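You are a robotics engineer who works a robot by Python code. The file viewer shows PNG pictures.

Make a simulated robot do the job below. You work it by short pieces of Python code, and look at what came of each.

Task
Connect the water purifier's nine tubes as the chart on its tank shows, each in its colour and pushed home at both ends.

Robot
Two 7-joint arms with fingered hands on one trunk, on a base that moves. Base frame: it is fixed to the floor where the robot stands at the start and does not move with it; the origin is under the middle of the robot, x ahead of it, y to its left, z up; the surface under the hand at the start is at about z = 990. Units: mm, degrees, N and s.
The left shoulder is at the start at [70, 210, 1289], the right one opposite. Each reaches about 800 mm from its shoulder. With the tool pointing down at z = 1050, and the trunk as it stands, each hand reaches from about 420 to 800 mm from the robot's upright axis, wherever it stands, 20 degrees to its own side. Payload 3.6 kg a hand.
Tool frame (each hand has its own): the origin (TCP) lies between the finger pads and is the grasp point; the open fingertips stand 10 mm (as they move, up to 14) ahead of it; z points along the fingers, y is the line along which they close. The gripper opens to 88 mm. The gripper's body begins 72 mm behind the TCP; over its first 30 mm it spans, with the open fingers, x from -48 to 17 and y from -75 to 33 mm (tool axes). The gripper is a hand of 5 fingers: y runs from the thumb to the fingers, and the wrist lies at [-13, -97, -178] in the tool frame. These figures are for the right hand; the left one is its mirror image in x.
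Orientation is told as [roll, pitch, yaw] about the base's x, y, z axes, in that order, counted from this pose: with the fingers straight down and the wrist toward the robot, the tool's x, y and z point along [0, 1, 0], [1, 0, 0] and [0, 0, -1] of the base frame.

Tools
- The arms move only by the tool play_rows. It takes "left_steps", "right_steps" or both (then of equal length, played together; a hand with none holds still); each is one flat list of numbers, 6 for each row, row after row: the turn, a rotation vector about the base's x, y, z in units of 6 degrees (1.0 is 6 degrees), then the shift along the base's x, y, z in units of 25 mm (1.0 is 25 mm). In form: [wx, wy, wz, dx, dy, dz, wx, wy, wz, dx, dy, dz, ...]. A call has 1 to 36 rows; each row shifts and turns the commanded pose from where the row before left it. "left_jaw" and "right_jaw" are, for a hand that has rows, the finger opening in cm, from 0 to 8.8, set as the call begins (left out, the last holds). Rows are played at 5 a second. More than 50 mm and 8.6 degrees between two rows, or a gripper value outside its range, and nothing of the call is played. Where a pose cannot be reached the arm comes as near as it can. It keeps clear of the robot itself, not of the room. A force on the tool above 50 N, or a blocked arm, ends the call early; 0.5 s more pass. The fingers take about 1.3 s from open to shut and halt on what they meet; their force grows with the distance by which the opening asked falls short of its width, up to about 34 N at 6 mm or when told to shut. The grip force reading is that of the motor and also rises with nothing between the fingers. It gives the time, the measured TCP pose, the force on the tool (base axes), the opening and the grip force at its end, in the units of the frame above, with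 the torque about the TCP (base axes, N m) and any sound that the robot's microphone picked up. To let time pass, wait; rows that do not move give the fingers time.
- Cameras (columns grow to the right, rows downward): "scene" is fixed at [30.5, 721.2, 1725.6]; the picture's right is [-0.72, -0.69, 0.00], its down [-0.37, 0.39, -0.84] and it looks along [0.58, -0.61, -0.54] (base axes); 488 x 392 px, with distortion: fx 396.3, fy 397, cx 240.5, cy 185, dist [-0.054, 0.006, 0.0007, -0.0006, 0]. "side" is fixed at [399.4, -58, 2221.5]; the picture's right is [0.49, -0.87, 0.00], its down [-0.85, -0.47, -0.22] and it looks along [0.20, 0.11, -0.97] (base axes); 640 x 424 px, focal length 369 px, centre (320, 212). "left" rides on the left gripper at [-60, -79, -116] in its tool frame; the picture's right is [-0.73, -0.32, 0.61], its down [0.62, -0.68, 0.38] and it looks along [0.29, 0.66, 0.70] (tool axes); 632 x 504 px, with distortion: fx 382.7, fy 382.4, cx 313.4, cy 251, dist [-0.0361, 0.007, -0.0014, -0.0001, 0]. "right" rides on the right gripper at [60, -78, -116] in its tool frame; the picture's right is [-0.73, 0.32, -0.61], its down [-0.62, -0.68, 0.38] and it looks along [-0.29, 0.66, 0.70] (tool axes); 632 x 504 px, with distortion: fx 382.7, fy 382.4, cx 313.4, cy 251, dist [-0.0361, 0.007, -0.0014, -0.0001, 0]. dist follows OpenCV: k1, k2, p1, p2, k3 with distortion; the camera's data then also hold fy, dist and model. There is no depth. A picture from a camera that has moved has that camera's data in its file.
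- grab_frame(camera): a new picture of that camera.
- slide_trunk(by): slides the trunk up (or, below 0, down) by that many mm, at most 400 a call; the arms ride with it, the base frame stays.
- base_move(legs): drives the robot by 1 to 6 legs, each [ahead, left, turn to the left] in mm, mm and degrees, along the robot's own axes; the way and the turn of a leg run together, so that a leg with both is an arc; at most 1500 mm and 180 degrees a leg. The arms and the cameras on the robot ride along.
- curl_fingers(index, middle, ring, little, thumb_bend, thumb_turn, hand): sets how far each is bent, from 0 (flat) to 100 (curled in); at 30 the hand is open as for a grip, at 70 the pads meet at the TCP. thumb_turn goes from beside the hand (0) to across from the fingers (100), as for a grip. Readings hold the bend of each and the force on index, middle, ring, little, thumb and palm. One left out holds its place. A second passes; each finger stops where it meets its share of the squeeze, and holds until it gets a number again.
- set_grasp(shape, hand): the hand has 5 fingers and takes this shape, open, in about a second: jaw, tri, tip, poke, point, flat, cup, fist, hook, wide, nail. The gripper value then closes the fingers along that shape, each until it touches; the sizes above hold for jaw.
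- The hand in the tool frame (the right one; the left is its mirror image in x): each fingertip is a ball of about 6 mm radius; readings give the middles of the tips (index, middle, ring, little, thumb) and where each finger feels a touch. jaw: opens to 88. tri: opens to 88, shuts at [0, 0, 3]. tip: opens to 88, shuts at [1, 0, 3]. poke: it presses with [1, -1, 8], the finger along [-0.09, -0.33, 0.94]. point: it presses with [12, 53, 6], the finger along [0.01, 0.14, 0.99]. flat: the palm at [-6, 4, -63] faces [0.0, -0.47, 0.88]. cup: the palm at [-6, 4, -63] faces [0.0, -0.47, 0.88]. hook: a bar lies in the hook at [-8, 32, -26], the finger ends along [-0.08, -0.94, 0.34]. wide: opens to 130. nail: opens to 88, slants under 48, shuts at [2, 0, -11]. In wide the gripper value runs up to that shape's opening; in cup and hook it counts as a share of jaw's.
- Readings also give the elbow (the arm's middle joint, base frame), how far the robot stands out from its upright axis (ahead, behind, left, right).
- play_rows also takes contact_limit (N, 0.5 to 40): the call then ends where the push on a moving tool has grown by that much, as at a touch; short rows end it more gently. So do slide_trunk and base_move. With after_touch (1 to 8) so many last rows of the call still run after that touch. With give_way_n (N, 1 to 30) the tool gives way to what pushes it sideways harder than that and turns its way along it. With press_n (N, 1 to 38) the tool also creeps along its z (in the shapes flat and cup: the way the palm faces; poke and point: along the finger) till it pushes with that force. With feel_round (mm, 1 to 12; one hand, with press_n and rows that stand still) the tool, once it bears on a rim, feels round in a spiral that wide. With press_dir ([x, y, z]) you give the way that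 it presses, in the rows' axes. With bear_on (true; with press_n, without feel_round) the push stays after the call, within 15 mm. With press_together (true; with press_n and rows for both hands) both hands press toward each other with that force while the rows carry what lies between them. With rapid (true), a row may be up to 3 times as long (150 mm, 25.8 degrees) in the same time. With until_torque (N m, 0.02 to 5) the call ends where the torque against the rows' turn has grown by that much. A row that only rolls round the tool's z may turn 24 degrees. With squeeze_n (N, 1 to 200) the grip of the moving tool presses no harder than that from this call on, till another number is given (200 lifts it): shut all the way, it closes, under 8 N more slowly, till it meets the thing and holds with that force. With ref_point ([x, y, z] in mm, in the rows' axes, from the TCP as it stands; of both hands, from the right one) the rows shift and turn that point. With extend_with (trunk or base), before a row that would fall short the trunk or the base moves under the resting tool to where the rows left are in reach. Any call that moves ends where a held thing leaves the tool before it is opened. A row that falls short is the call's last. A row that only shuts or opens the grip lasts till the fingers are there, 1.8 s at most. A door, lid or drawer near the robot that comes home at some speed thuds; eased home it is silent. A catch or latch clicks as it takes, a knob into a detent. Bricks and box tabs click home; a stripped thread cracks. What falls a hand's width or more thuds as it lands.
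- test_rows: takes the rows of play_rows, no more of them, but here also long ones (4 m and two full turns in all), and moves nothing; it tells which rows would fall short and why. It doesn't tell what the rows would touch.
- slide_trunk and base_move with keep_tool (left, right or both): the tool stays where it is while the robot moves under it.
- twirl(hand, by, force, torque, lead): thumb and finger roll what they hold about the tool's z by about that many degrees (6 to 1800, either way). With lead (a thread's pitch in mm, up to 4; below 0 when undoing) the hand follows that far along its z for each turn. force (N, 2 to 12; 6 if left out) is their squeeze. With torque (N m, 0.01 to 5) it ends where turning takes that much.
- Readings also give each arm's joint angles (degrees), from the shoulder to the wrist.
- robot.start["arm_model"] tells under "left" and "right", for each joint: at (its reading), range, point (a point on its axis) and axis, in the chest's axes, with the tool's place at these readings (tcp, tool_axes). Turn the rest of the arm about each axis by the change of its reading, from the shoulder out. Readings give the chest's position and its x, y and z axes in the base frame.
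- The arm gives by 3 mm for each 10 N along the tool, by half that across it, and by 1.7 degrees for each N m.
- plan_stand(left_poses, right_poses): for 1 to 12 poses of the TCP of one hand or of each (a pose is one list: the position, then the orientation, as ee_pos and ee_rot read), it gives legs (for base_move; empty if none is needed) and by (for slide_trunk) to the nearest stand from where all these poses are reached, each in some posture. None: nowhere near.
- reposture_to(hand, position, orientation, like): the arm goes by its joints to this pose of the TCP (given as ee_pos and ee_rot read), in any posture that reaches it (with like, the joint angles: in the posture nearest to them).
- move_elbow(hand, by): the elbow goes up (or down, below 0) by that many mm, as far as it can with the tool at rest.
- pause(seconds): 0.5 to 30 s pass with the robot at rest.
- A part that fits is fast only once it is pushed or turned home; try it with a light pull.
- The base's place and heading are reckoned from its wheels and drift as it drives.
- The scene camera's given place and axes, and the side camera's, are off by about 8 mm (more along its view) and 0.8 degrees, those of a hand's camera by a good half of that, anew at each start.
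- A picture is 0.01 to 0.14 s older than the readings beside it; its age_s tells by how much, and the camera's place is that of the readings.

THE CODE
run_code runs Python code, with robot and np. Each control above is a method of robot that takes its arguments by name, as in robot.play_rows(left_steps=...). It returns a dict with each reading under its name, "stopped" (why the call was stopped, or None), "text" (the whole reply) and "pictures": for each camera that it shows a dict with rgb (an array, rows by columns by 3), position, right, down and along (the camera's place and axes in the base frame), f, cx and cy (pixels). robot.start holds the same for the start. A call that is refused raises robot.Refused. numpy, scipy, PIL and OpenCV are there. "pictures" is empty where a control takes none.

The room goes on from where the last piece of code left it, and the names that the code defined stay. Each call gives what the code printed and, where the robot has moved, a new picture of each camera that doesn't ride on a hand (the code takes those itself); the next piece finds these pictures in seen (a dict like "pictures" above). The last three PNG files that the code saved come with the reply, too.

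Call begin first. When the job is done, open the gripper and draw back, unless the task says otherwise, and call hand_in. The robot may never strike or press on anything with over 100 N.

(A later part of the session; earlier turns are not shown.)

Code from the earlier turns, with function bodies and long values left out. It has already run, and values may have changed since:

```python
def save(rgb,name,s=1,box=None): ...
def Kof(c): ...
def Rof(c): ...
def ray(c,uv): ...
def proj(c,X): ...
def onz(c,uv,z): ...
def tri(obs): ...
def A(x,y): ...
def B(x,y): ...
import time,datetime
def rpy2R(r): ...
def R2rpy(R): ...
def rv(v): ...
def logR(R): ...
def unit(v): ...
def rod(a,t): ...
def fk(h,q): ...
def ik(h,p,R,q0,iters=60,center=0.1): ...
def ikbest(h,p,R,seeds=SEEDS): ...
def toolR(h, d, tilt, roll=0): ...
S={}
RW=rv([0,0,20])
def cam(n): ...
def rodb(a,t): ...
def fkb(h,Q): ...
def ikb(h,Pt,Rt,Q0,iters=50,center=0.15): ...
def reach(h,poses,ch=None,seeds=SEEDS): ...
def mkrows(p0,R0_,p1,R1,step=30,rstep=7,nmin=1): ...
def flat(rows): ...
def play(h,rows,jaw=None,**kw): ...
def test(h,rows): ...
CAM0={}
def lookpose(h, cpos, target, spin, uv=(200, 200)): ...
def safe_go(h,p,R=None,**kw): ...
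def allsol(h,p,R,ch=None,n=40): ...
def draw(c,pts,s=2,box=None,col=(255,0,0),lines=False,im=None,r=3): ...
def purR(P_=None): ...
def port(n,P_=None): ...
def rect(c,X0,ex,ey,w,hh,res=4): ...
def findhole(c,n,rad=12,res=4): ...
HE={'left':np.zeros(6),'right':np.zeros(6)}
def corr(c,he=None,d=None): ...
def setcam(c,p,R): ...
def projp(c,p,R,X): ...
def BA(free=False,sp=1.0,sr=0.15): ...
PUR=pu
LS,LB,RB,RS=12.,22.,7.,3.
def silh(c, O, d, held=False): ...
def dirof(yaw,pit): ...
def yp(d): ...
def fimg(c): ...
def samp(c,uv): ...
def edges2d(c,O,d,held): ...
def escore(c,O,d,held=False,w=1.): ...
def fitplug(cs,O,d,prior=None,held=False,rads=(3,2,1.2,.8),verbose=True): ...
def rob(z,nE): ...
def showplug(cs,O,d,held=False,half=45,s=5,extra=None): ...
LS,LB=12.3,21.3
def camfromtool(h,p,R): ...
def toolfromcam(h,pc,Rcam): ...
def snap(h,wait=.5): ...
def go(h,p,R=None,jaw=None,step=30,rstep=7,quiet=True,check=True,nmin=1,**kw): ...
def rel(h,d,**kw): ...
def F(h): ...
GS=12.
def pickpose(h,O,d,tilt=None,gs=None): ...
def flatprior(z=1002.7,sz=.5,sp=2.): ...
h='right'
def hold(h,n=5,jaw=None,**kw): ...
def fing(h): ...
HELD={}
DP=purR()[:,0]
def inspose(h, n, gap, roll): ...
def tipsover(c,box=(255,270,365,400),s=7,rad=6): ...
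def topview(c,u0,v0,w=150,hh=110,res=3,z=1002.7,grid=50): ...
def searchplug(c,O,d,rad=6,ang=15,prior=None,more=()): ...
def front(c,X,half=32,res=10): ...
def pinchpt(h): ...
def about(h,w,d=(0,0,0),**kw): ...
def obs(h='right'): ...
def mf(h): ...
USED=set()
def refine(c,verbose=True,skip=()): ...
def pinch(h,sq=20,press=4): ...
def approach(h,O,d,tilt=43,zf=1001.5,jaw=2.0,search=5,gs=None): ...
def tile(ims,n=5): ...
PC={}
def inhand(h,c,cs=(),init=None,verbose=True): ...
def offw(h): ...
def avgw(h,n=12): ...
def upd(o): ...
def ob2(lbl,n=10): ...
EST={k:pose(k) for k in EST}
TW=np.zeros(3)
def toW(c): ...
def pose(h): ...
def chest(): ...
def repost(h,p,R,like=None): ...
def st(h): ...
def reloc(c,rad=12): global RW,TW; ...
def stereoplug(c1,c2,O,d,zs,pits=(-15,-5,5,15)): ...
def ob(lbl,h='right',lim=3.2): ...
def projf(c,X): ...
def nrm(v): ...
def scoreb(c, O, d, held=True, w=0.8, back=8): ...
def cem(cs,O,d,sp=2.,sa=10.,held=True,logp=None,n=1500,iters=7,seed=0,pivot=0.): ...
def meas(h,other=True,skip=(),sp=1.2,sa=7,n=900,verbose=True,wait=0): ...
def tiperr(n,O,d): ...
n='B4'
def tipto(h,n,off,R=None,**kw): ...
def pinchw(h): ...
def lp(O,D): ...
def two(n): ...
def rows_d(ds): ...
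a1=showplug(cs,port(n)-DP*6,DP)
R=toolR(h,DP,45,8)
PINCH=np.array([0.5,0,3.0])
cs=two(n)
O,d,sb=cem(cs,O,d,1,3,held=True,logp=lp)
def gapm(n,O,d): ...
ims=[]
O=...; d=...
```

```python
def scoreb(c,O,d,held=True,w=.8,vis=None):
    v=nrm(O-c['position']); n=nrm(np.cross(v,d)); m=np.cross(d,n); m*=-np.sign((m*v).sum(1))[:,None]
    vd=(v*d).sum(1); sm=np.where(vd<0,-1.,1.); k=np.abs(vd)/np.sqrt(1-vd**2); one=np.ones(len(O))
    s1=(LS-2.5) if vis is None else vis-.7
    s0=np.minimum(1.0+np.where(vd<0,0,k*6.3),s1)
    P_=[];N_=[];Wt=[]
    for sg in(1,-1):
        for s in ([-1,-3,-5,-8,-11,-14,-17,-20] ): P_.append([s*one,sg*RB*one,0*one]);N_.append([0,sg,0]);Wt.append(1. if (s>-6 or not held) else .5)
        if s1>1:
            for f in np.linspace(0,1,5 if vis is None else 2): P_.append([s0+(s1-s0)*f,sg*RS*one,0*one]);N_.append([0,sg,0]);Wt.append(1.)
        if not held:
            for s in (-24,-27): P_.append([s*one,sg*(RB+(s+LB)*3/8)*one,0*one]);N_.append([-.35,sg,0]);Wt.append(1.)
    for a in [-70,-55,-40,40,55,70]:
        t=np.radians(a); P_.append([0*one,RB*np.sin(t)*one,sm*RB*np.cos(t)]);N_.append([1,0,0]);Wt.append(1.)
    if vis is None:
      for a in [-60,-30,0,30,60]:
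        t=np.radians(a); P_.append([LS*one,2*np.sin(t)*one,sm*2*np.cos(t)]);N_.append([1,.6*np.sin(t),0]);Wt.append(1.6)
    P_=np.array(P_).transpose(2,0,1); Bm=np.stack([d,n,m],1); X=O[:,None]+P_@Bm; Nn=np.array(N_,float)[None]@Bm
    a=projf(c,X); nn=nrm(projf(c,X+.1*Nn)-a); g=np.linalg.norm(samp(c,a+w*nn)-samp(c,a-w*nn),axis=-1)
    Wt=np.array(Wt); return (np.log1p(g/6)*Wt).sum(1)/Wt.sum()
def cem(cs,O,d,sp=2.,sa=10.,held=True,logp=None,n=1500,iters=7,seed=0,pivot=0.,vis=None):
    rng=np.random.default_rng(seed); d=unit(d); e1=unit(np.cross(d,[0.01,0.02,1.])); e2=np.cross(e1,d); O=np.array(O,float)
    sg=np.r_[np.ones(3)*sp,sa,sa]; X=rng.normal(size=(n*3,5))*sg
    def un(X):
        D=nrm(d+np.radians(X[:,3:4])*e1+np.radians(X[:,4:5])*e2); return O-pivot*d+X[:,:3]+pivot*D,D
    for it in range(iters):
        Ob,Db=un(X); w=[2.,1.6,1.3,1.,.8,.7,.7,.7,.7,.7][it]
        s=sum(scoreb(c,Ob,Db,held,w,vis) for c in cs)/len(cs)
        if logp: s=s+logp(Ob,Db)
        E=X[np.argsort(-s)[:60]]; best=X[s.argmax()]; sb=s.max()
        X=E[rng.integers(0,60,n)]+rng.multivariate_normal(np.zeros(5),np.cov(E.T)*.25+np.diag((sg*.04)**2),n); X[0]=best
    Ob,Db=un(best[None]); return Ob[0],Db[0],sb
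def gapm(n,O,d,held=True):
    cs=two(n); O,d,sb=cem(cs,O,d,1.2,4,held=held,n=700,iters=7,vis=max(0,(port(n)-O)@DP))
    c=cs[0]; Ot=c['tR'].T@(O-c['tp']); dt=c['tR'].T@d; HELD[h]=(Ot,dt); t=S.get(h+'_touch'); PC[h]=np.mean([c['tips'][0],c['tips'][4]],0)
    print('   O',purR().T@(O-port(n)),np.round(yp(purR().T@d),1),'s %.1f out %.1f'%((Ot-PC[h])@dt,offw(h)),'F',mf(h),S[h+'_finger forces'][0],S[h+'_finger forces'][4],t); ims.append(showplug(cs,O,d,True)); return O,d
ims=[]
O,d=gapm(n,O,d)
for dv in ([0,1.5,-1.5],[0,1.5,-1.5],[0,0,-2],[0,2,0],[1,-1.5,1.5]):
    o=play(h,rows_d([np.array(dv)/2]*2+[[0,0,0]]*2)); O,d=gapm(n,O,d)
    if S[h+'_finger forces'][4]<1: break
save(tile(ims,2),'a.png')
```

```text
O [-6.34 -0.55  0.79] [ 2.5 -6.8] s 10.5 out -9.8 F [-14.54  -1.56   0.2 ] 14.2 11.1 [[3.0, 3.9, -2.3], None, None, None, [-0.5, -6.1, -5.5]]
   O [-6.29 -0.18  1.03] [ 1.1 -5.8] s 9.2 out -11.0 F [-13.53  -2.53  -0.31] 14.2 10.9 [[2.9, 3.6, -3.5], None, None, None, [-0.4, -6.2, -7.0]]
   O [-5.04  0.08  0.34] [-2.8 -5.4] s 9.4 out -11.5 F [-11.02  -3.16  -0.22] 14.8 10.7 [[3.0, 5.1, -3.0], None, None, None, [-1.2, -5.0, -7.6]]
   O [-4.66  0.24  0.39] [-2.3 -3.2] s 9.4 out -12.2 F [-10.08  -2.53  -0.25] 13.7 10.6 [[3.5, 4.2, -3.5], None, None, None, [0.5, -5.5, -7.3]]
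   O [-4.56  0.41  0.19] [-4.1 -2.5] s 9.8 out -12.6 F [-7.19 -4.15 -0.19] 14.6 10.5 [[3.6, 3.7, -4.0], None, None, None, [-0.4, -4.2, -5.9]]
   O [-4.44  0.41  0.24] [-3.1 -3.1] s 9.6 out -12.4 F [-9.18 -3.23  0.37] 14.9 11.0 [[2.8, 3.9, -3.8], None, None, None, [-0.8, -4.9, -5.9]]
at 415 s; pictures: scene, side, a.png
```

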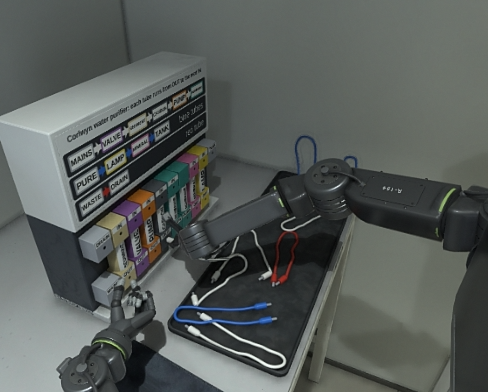

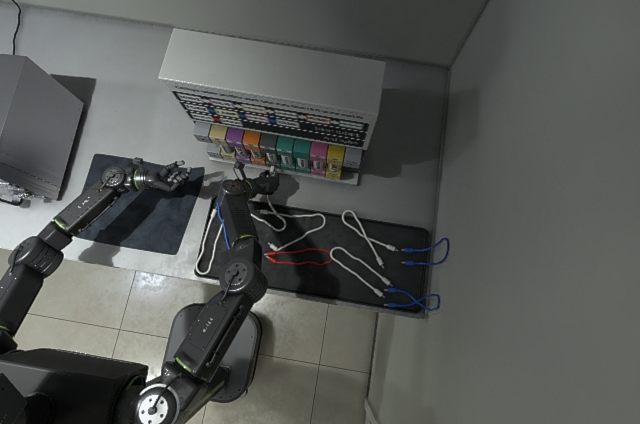

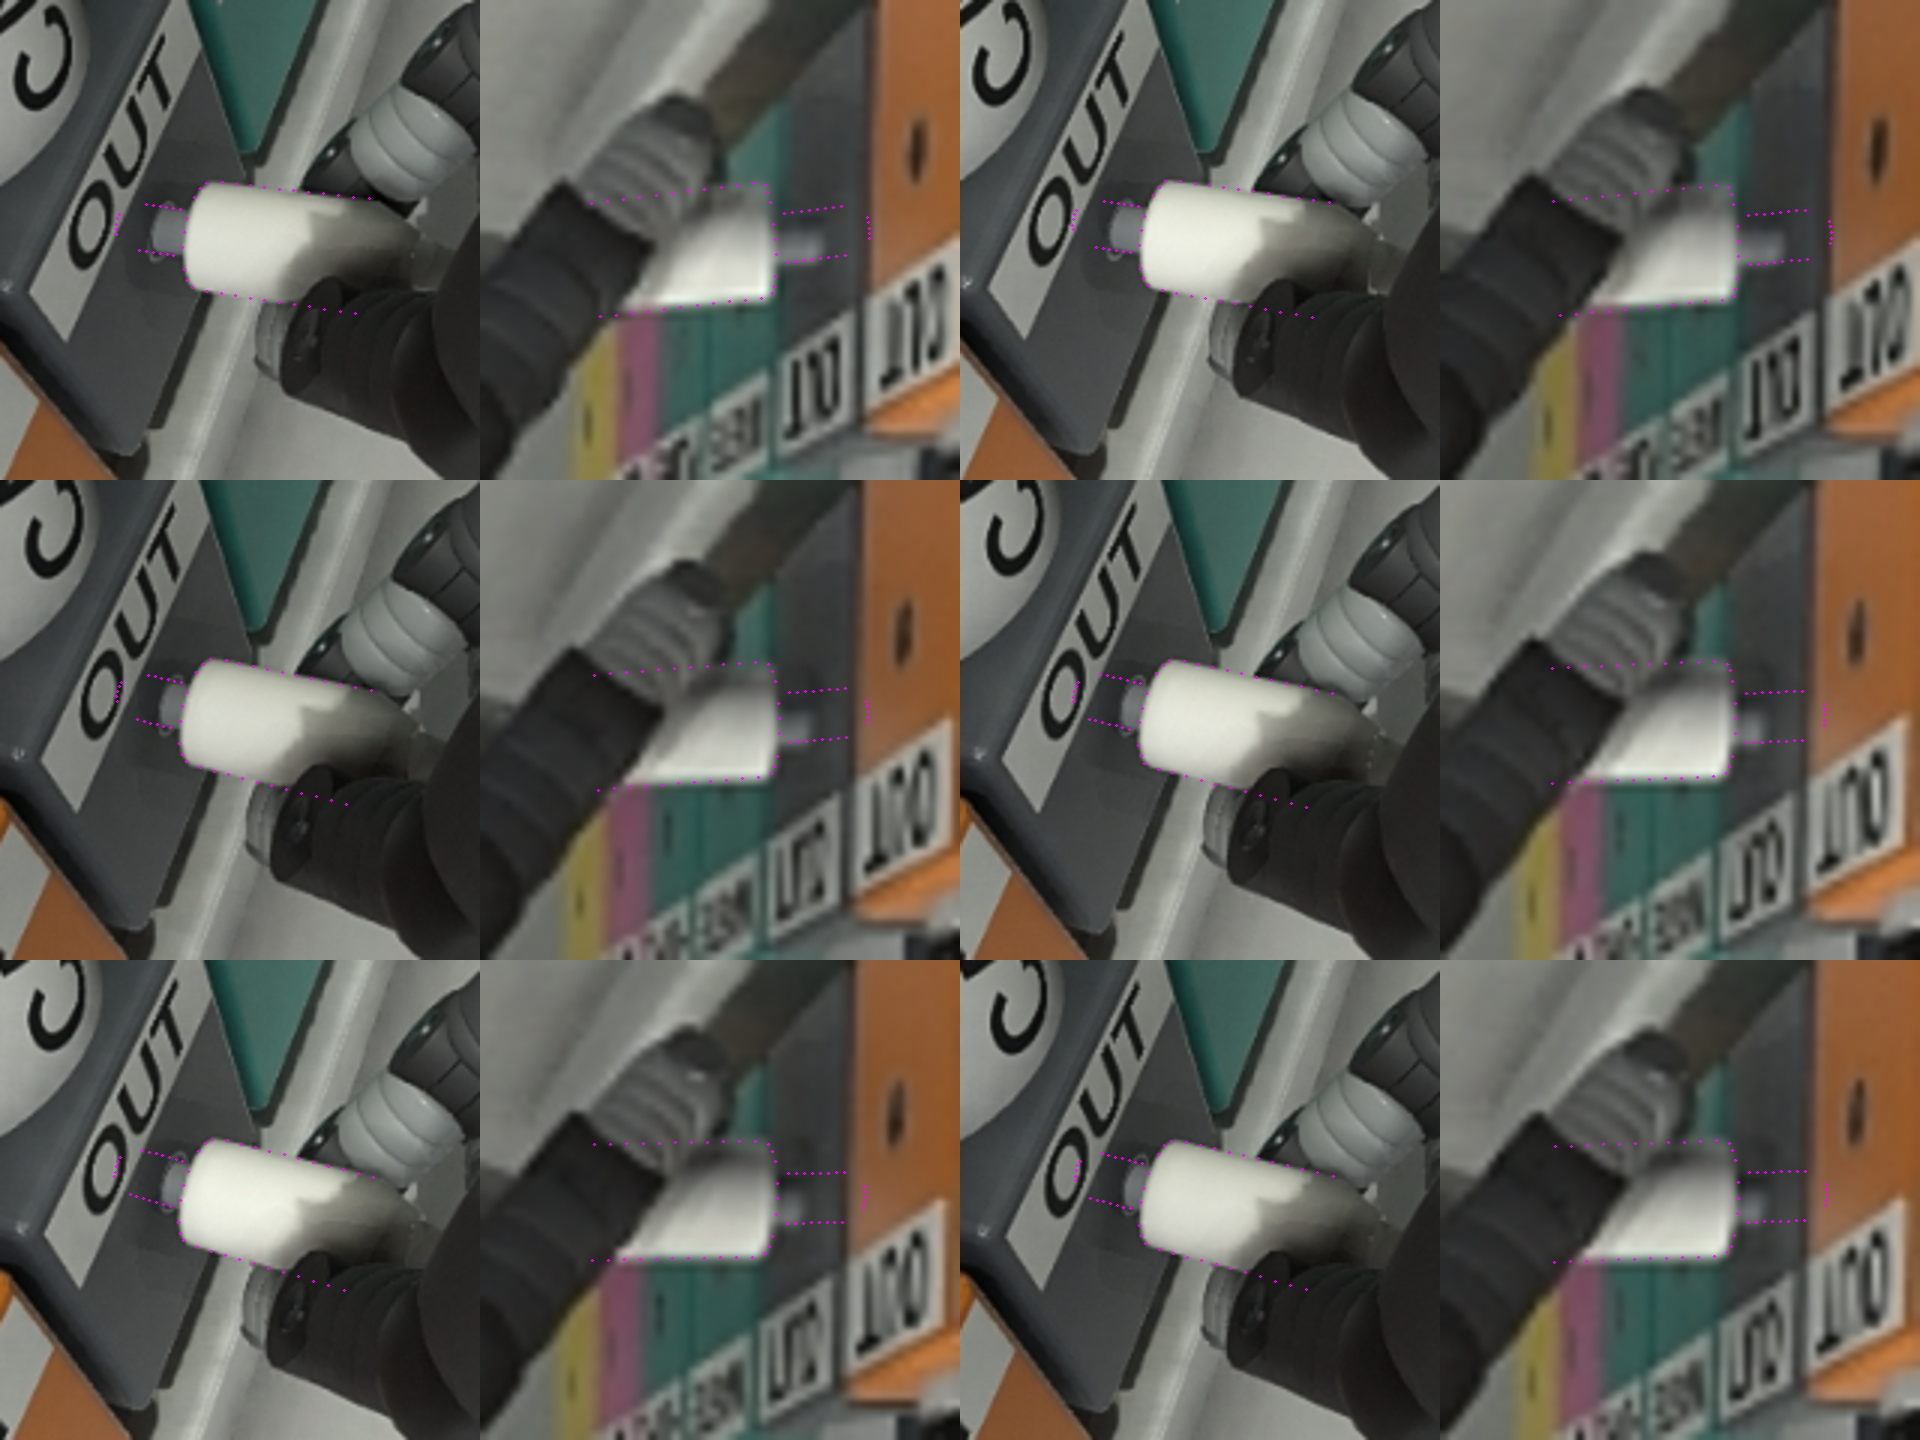

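```python
ims=[]
for dv in ([2,-1.5,-1],[2,-1,-1],[2,0,0],[2,0,0],[2,0,0],[2,0,0]):
    o=play(h,rows_d([np.array(dv)/2]*2+[[0,0,0]]*2)); O,d=gapm(n,O,d)
    if S[h+'_finger forces'][4]<1 or 'heard' in o or mf(h)[0]<-22: break
save(tile(ims,2),'a.png')
```

```text
O [-3.9   0.14  0.31] [-0.1 -0.7] s 9.5 out -11.6 F [-11.7   -2.16  -0.12] 13.5 11.1 [[3.2, 3.8, -3.6], None, None, None, [-0.3, -4.9, -6.6]]
HEARD snap
   O [-0.65 -0.29 -0.22] [-1.4 -4.5] s 7.0 out -12.2 F [-11.42  -0.62  -0.4 ] 12.3 11.0 [[1.5, 2.7, -4.5], None, None, None, [-0.9, -4.2, -6.4]]
at 417 s; pictures: scene, side, a.png
```

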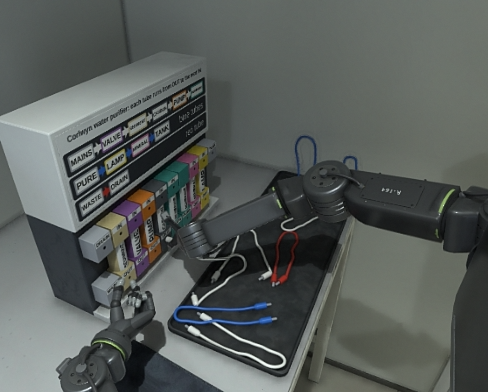

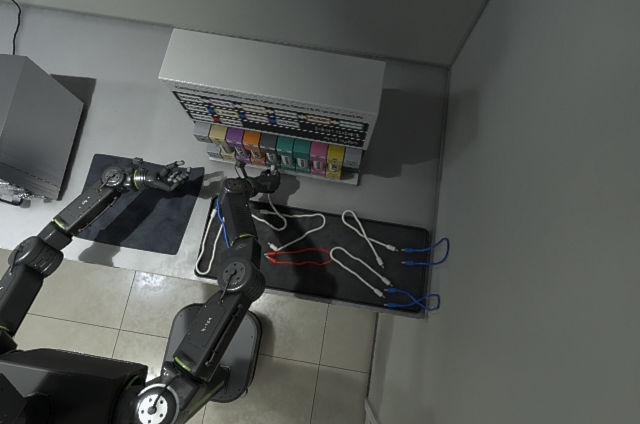

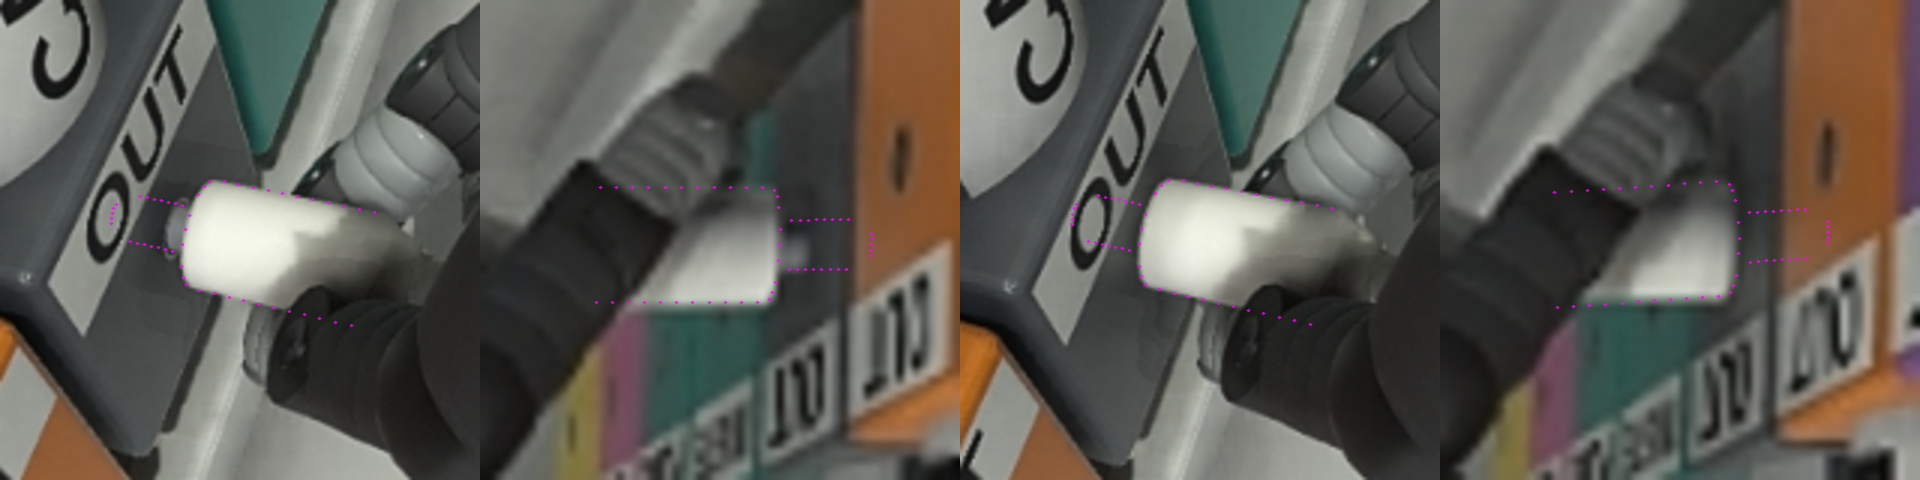

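```python
ims=[]
o=play(h,rows_d([[.7,0,0]]*2+[[0,0,0]]*2)); print(mf(h))
o=play(h,rows_d([[-2,0,0]]*3+[[0,0,0]]*2)); print(mf(h))
hold(h,4,jaw=2.8); EST[h]=pose(h)
rel(h,[-12,0,22],step=6)
USED.add(n)
O,d=gapm(n,port(n)-DP*.5,DP,held=False)
go(h,[620,-40,1180],toolR(h,dirof(50,0),35,10))
c=snap(h); refine(c)
save(ims[0],'a.png'); save(topview(c,610,50,190,140,3.2,z=1000),'b.png')
```

```text
[-9.83 -0.97 -0.18]
[ 1.85 -2.15 -0.18]
   O [ 0.2  -0.11 -0.75] [0.8 1.9] s 23.2 out 10.5 F [-0.36  0.3   1.17] 0.0 0.0 None
refine ['T4', 'T5', 'T7', 'T8', 'T9', 'B2', 'B3', 'B5', 'B6', 'B7'] [ 0.59  0.57  1.19  0.01 -0.01  0.01] res 0.05
at 426 s; pictures: scene, side, a.png, b.png
```

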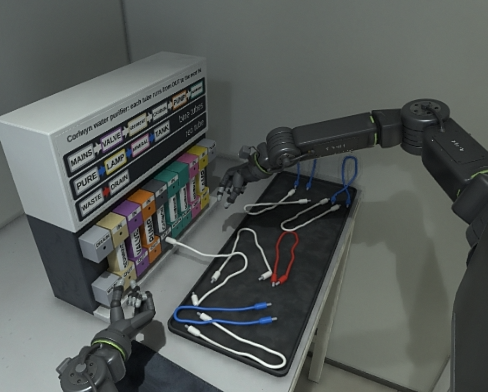

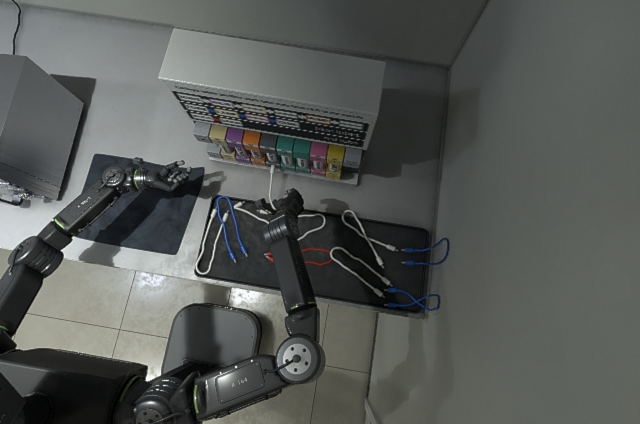

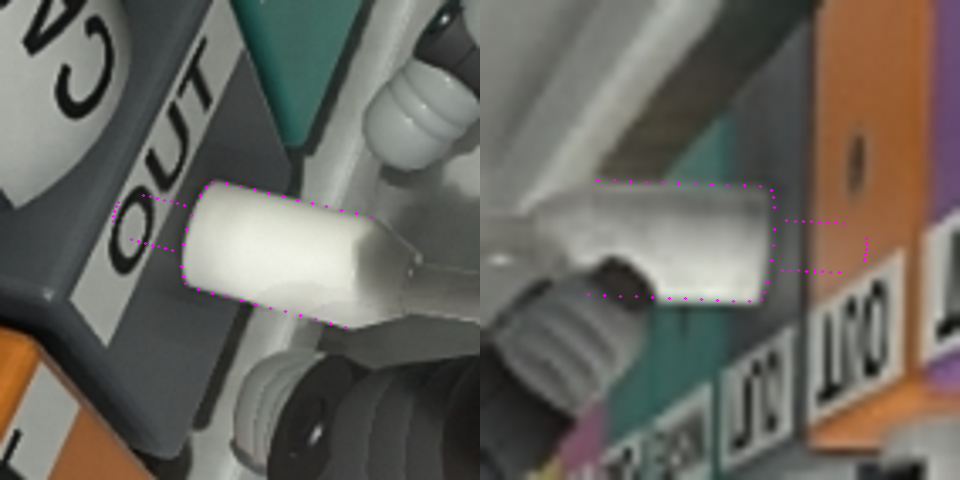

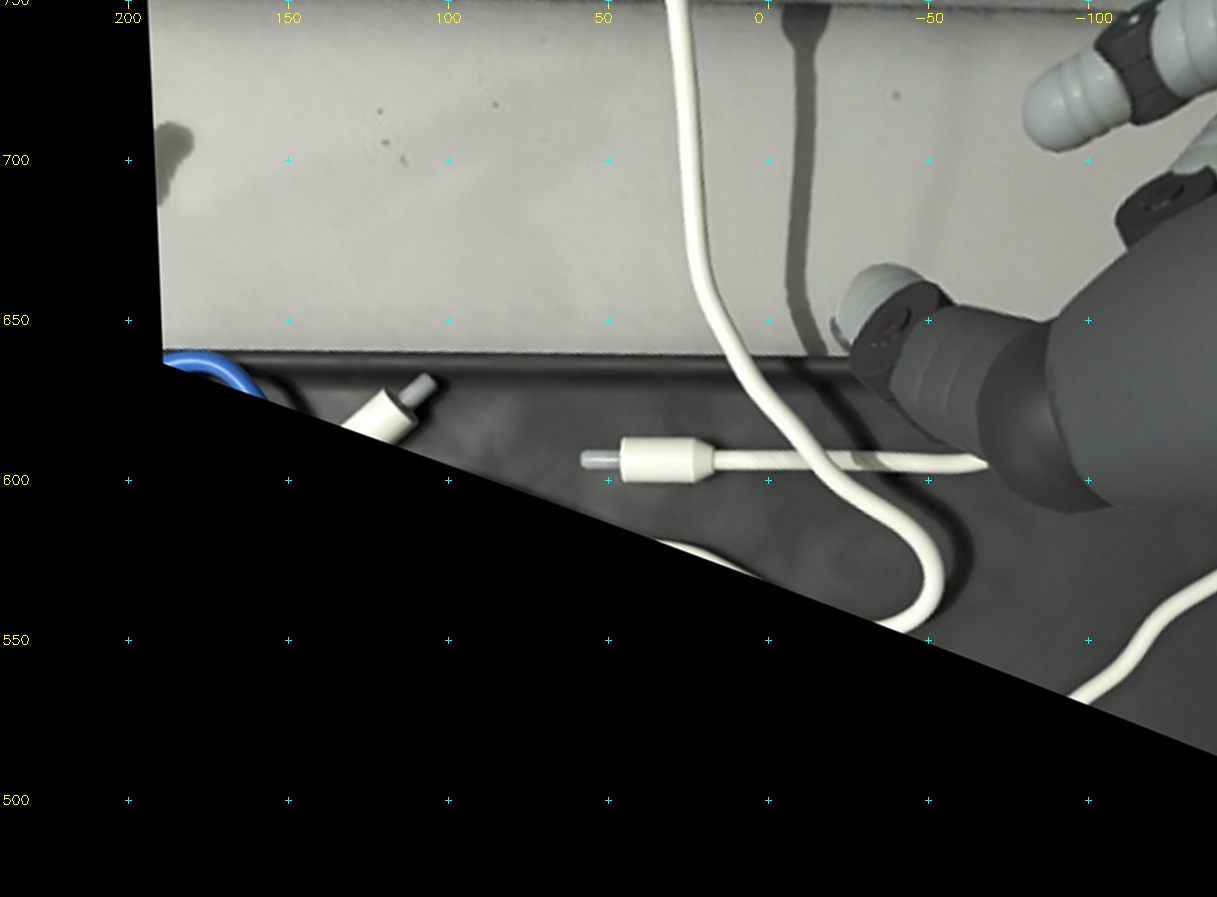

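```python
go('left',[560,420,1300],toolR('left',[1,0,0],45,90))
go(h,[560,30,1140],toolR(h,dirof(70,0),25,10))
c=snap(h); refine(c)
save(topview(c,560,110,150,100,4,z=1002),'a.png'); save(c['rgb'],'b.png',1.5)
import pickle
def dump():
    pickle.dump(dict(HE=HE,PUR=PUR,CAM0=CAM0,RW=RW,TW=TW,USED=USED),open('state.pkl','wb'))
dump()
```

```text
refine ['T7', 'B0', 'B1', 'B2', 'B3', 'B5', 'B6', 'B7', 'B8'] [ 0.07  0.61  0.06 -0.01  0.01  0.04] res 0.07
at 432 s; pictures: scene, side, a.png, b.png
```

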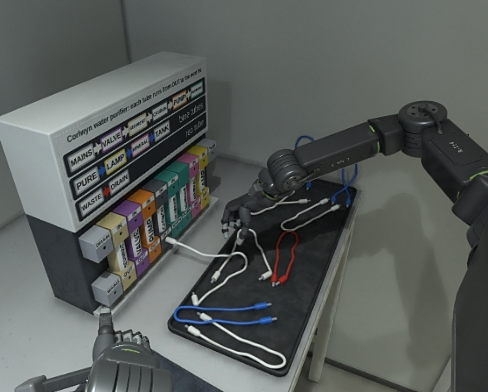

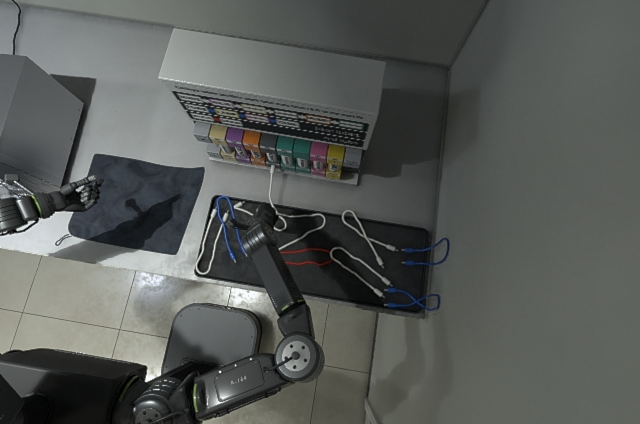

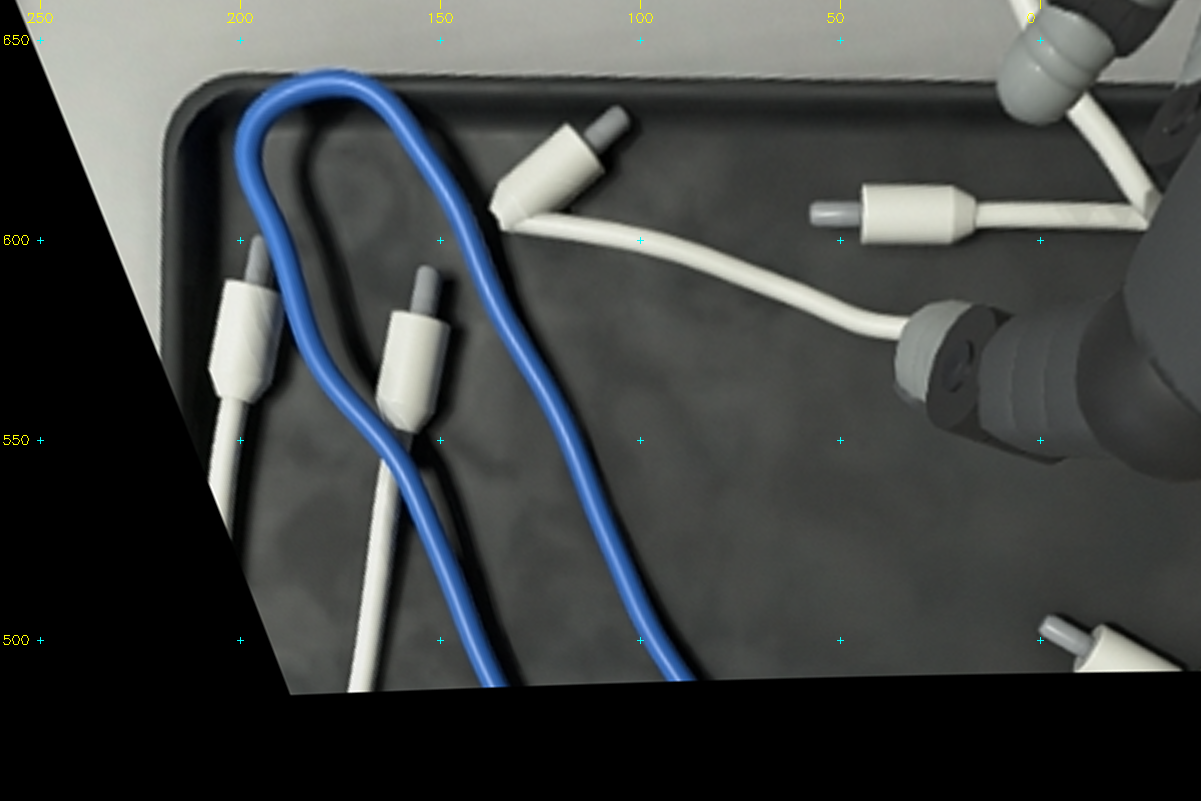

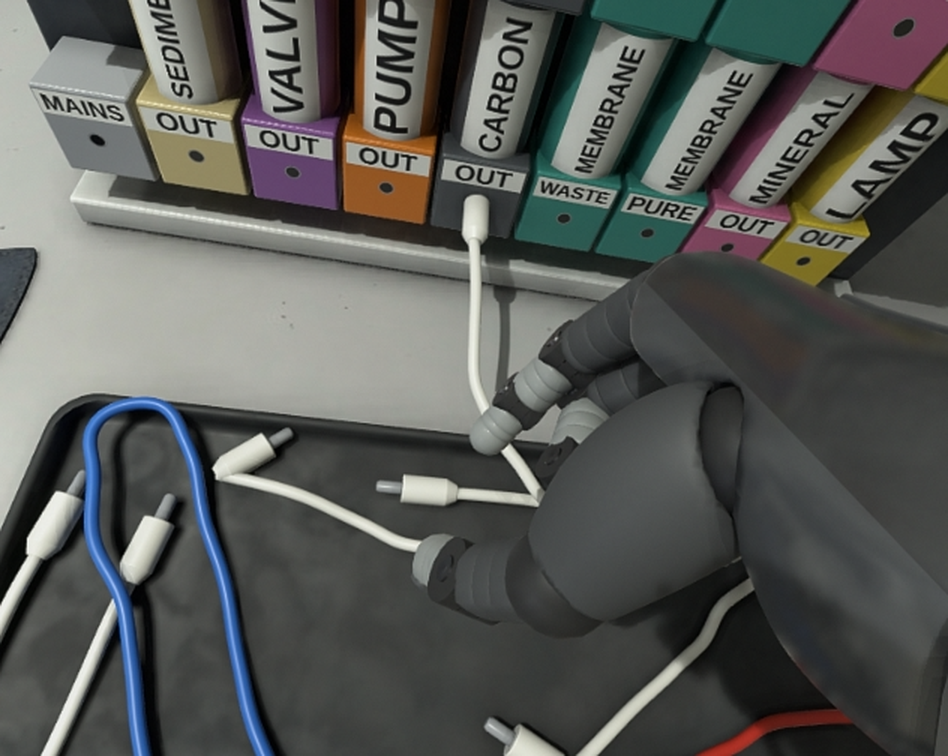

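```python
PINCH=np.array([0,0,2.8])
def findplug(c,O,d,z=1001.8,sz=.4,sp=3.,sa=6.,p0=3.,spit=2.,cs=(),n=900):
    lp_=lambda O,D:-.02*((O[:,2]-10*D[:,2]-z+.4)/sz)**2-.02*((np.degrees(np.arcsin(D[:,2]))-p0)/spit)**2
    O=np.array(O,float); O,d,sb=cem([c]+list(cs),O,d,np.array([sp,sp,min(sp,2*sz)]),sa,held=False,logp=lp_,n=n)
    print('  plug',O,np.round(yp(d),1),'score %.2f'%sb); return O,d,sb
def approach(h,O,d,tilt=43,zf=1001.8,jaw=2.0,search=3,gs=None,flip=False,roll=0,**kw):
    def pp(O,d):
        dd=dirof(yp(d)[0],0); R=toolR(h,-dd if flip else dd,tilt,roll); return O-(GS if gs is None else gs)*d-R@PINCH,R,dd*(-1 if flip else 1)
    p,R,dd=pp(O,d)
    go(h,p+[0,0,22]-dd*25,R,step=20,jaw=2.6)
    c=snap(h); O,d,sb=findplug(c,O,d,zf,sp=search,**kw); a1=showplug([c],O,d)
    if sb<1.2: save(a1,'a.png'); raise RuntimeError('poor fit')
    p,R,dd=pp(O,d)
    go(h,p+[0,0,16],R,step=12,jaw=jaw)
    go(h,p+[0,0,6],R,step=4,contact_limit=3)
    c=snap(h); O,d,sb=findplug(c,O,d,zf,sp=1,sa=2,n=500,**kw)
    p,R,dd=pp(O,d)
    go(h,p+[0,0,3],R,step=2)
    o=go(h,p+[0,0,-3.5],R,step=1,contact_limit=2)
    print('  down',EST[h][0]-p,S.get(h+'_touch'))
    c=snap(h,0)
    return O,d,np.hstack([a1,showplug([c],O,d)])
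cp=[625,290,1095]
p,R=lookpose('left',cp,[625,40,1030],160,(230,190)); print(p,reach('left',[(p,R)])[0])
O,d,im=approach(h,np.array([606.5,44.5,1002]),dirof(90,3),tilt=40,gs=14)
go('left',p+[0,60,80],R); go('left',p,R)
save(im,'a.png')
```

```text
[ 579.89  144.73 1096.74] [31.31]
Traceback (most recent call last):
  File "code71", line 26, in <module>
    O,d,im=approach(h,np.array([606.5,44.5,1002]),dirof(90,3),tilt=40,gs=14)
           ~~~~~~~~^^^^^^^^^^^^^^^^^^^^^^^^^^^^^^^^^^^^^^^^^^^^^^^^^^^^^^^^^
  File "code71", line 11, in approach
    go(h,p+[0,0,22]-dd*25,R,step=20,jaw=2.6)
    ~~^^^^^^^^^^^^^^^^^^^^^^^^^^^^^^^^^^^^^^
  File "code22", line 23, in go
    if 'every row is in reach' not in t['text']: raise RuntimeError('NOT REACHABLE '+t['text'].split('\n')[0])
                                                 ^^^^^^^^^^^^^^^^^^^^^^^^^^^^^^^^^^^^^^^^^^^^^^^^^^^^^^^^^^^^^
RuntimeError: NOT REACHABLE right hand would fall short: row 4 (row 4: joint 7 at its end (1 is at the shoulder); short by 17.0 mm and 3.0 degrees; another posture of the arm reaches the last pose; with extend_with the robot looks for a place from which the rows are in reach)
at 432 s; pictures: scene, side
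```

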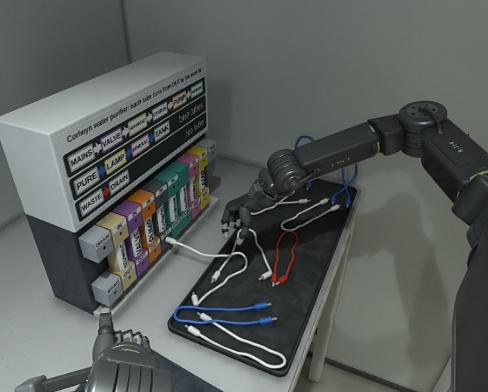

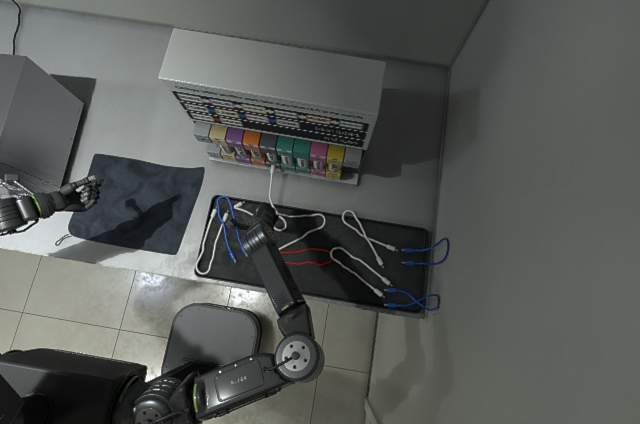

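```python
SEEDS=[[90,40,-100,80,-100,40,-20],[90,40,-100,80,-60,40,-100],[60,40,-70,90,-30,40,-60],[90,40,-110,80,-130,50,30],[40,50,-50,100,60,-40,50],[80,45,-100,80,100,-40,-30],[90,40,-110,80,-30,45,120],[60,30,-60,80,130,-50,30],[30,20,-20,100,-30,-60,90],[80,40,-100,80,30,-50,-120]]
def track(h,poses,q0,ch=None):
    # follow poses from seeds q0 (n,7); returns min margin per seed, first q, worst elbow
    cp,cR=ch if ch is not None else chest(); Q=np.atleast_2d(np.array(q0,float)); n=len(Q); worst=np.full(n,1e3); Qs=[];Es=[]
    for k,(p,R) in enumerate(poses):
        Q,err,marg,ps=ikb(h,np.tile(cR.T@(np.array(p,float)-cp),(n,1)),np.tile(cR.T@R,(n,1,1)),Q,50 if k==0 else 22)
        sc_=np.where(err<2,marg,-err); E=ps[:,3]@cR.T+cp
        sc_=np.where((E[:,1]<-455)|(Q[:,1]>95)|((E[:,0]>250)&(E[:,2]<1090)),np.minimum(sc_,-1),sc_)
        if k: sc_=np.where(np.abs(Q-Qs[-1]).max(1)>100,np.minimum(sc_,-1),sc_)
        worst=np.minimum(worst,sc_); Qs.append(Q.copy()); Es.append(E)
    return worst,np.array(Qs),np.array(Es)
def interp(poses,ds=60,da=20):
    out=[poses[0]]
    for (p0,R0_),(p1,R1) in zip(poses[:-1],poses[1:]):
        w=logR(R1@R0_.T); p0=np.array(p0,float); p1=np.array(p1,float); n=int(max(1,np.ceil(np.linalg.norm(p1-p0)/ds),np.ceil(np.linalg.norm(w)/da)))
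        out+=[(p0+(p1-p0)*k/n,rv(w*k/n)@R0_) for k in range(1,n+1)]
    return out
def bestpost(h,poses,ch=None):
    w,Qs,Es=track(h,interp(poses),SEEDS,ch); i=w.argmax(); return w[i],Qs[:,i],Es[:,i]
def canrows(h,poses):
    rows=[];cur=EST[h]
    for p,R in poses: rows+=mkrows(*cur,p,R,48,8.5); cur=(np.array(p,float),R)
    if len(rows)>36:
        rows=[];cur=EST[h]
        for p,R in poses: rows+=mkrows(*cur,p,R,150,25); cur=(np.array(p,float),R)
    t=test(h,rows[:36])['text']; return 'every row is in reach' in t,t.split('\n')[0]
def travel(h,p,R,then=(),zs=1270,force=False):
    # go to (p,R) by way of a safe height; change posture up there if the rows would fall short
    p=np.array(p,float); p0,R0_=EST[h]
    up0=np.array([min(p0[0],600),p0[1],max(p0[2],min(zs,p0[2]+150))]); up1=np.array([min(p[0],600),p[1],max(p[2],zs-40)])
    path=[(up0,R0_),(up1,R),(p,R)]
    ok,txt=canrows(h,path+list(then))
    if ok and not force:
        for P_,R_ in path: go(h,P_,R_,step=40,rstep=8,check=False)
        return
    print('  reposture:',txt[:120])
    go(h,up0,R0_,step=40)
    if up0[2]<zs-20: go(h,[min(up0[0],560),up0[1],zs],R0_,step=40)
    up1[0]=min(up1[0],560); up1[2]=max(up1[2],zs)
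    w,Qs,Es=bestpost(h,[(up1,R),(p,R)]+list(then)); print('  margin',round(w),np.round(Qs[0]),np.round(Qs[-1]))
    if w<1: raise RuntimeError('no posture')
    repost(h,up1,R,like=Qs[0]); go(h,p,R,step=35)
st('right');st('left')
views=[]
go('right',[480,-20,1230],toolR('right',dirof(70,0),5,25),quiet=False)
c=snap('right'); refine(c); views.append(c)
go('right',[500,-260,1230],toolR('right',dirof(70,0),5,25),quiet=False)
c=snap('right'); refine(c); views.append(c)
save(topview(views[0],540,30,260,200,2.5,z=1002),'a.png'); save(topview(views[1],540,-220,260,200,2.5,z=1002),'b.png')
```

```text
right p [ 561.02   30.74 1140.8 ] q [ 104.   66. -118.  106. -107.   41. -102.] elb [ 223. -175. 1392.] F [-0.28  0.1  -0.1 ] open 29.5 grip 0.0
left p [ 560.91  419.91 1300.5 ] q [ 114.   60. -113.  122. -103.   32.   27.] elb [ 250.  769. 1433.] F [-0.67 -0.39 -0.1 ] open 13.6 grip 0.0
go right err [-2.32 -0.25 -0.7 ] rot [-0.19  0.28 -0.06] q [ 122.   70. -117.  107.  -87.   79. -122.]
refine ['T8', 'T9', 'B5', 'B6', 'B7', 'B8'] [-0.47  0.03 -0.22  0.01  0.01 -0.01] res 0.02
go right err [ 1.98 -2.12  0.7 ] rot [-0.02 -0.31 -0.03] q [ 116.   69. -118.   57.  -78.   80. -172.]
refine: holes ['B8']
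at 437 s; pictures: scene, side, a.png, b.png
```

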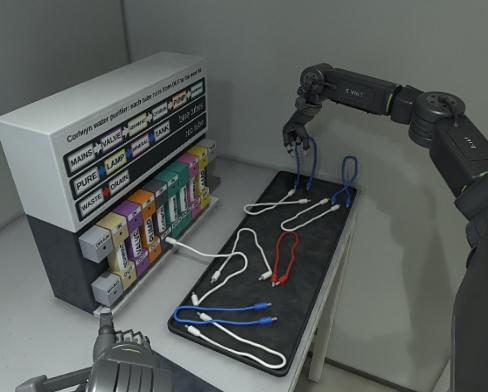

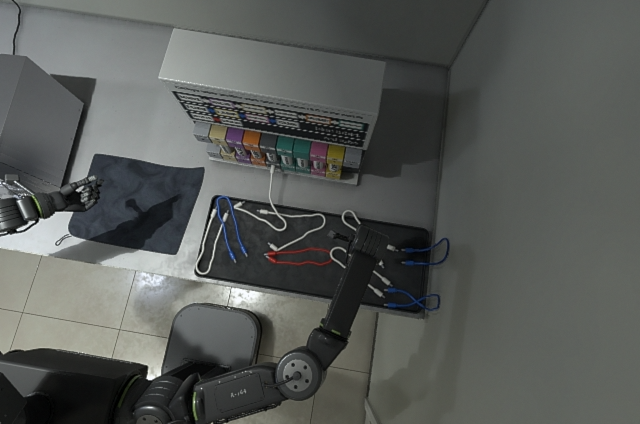

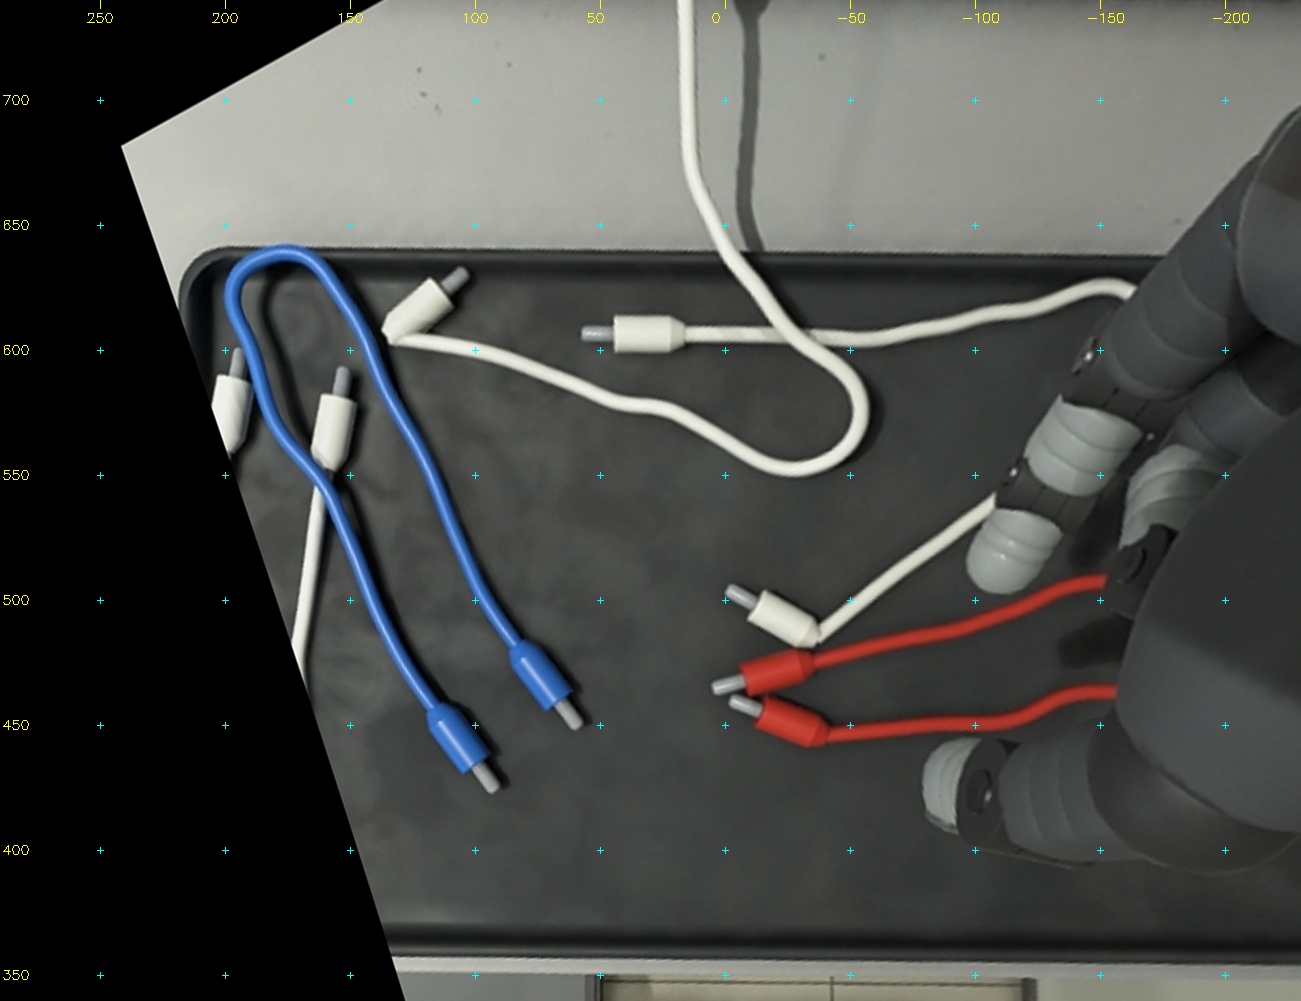

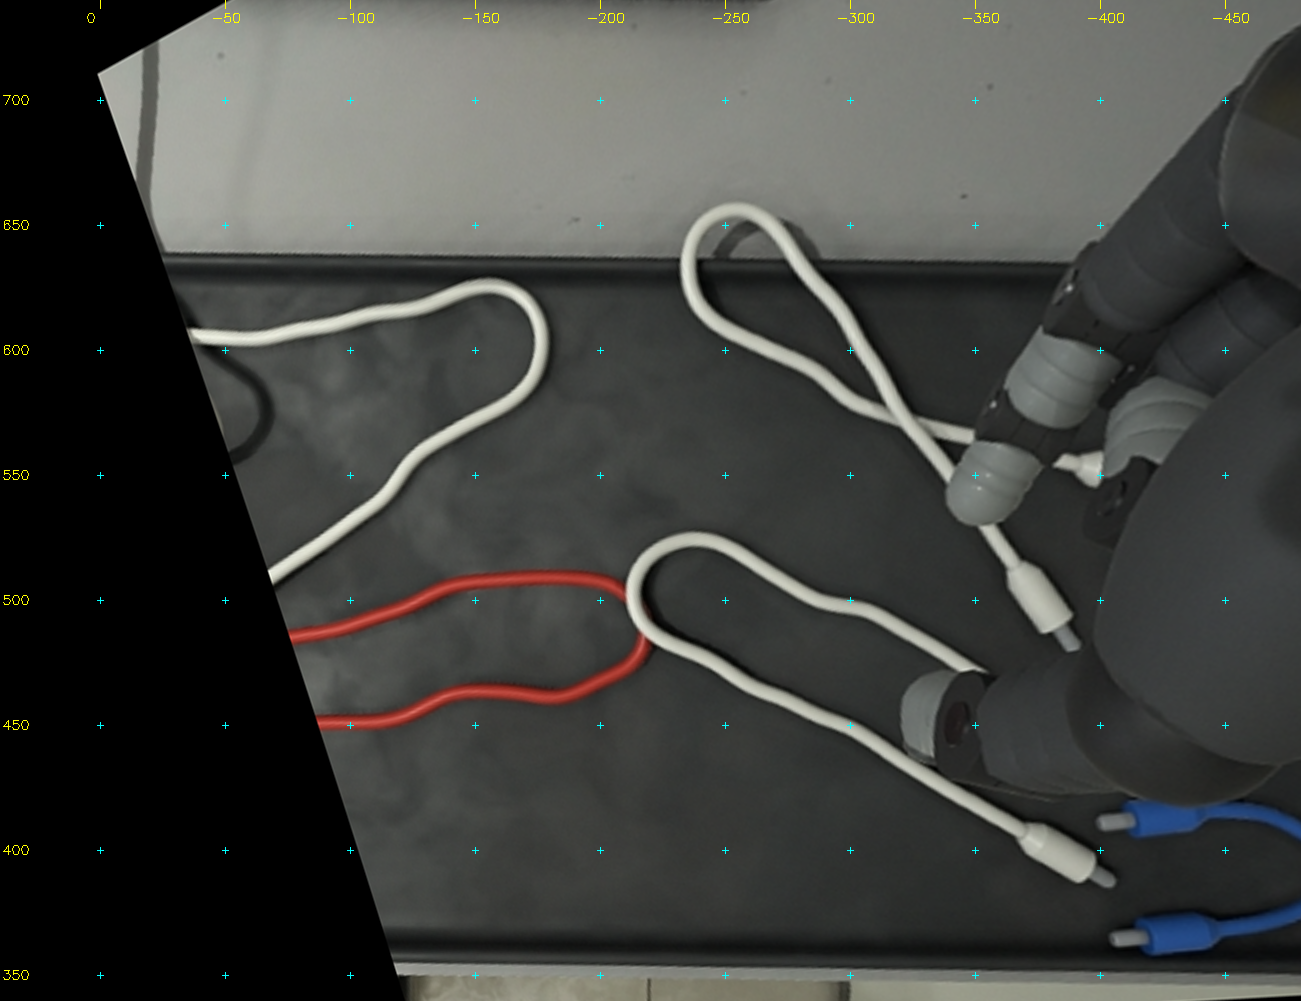

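```python
def chestat(u,v,z,hd): return np.array([u,v,z],float),rv([0,0,hd])
def stands(h,poses,us=(10,40),vs=range(-60,420,60),zs=(1290,1370),hs=(0,),top=6):
    out=[]
    for u in us:
        for v in vs:
            for z in zs:
                for hd in hs:
                    w,Qs,Es=track(h,poses,SEEDS[:6],chestat(u,v,z,hd)); out.append((round(w.max()),u,v,z,hd))
    out.sort(reverse=True); return out[:top] if top else out
O,d=np.array([459,66,1002.]),dirof(-144,3)
pk=pickpose('left',O,dirof(-144,0),tilt=43,gs=14)
w,Qs,Es=bestpost('left',[pk,(pk[0]+[60,0,250],pk[1]),([600,200,1280],toolR('left',DP,40,70))]); print(w,np.round(Qs[[0,-1]]))
t0=time.time()
for roll in (60,90):
    print(roll,stands('left',[(port('T7')-DP*15,toolR('left',DP,40,roll))],us=(40,),vs=(-60,0,60,120),zs=(1370,),hs=(0,-20,-35),top=12),time.time()-t0)
```

```text
5.473317556166762 [[  80.  -17. -142.   43. -155.  -34.  -51.]
 [ 108.   14. -105.   92. -102.   51.   30.]]
60 [(30, 40, 60, 1370, -20), (30, 40, 0, 1370, -20), (30, 40, -60, 1370, -20), (28, 40, -60, 1370, 0), (27, 40, 120, 1370, -20), (26, 40, 120, 1370, -35), (25, 40, 60, 1370, -35), (24, 40, 0, 1370, -35), (24, 40, -60, 1370, -35), (16, 40, 0, 1370, 0), (-10, 40, 60, 1370, 0), (-69, 40, 120, 1370, 0)] 0.9322676658630371
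90 [(51, 40, -60, 1370, -20), (46, 40, 0, 1370, -20), (44, 40, 60, 1370, -20), (41, 40, 120, 1370, -20), (39, 40, -60, 1370, 0), (39, 40, -60, 1370, -35), (38, 40, 120, 1370, -35), (37, 40, 60, 1370, -35), (37, 40, 0, 1370, -35), (29, 40, 0, 1370, 0), (16, 40, 60, 1370, 0), (-12, 40, 120, 1370, 0)] 1.8298358917236328
at 437 s; pictures: none, as the robot has not moved
```

```python
path=interp([pk,(pk[0]+[30,0,200],pk[1]),([620,-60,1260],toolR('left',dirof(-40,0),40,50)),(port('T7')-DP*15,toolR('left',DP,40,75))],90,30)
r=stands('left',path,us=(-20,40),vs=(40,110,180,250),zs=(1290,1370),hs=(-10,-25,-40),top=10); print(r)
```

```text
[(15, 40, 250, 1370, -40), (14, 40, 250, 1290, -40), (12, 40, 180, 1290, -25), (9, -20, 250, 1290, -40), (8, 40, 180, 1290, -40), (7, -20, 40, 1370, -10), (7, -20, 40, 1290, -10), (3, -20, 250, 1370, -40), (3, -20, 40, 1370, -25), (3, -20, 40, 1290, -25)]
at 437 s; pictures: none, as the robot has not moved
```

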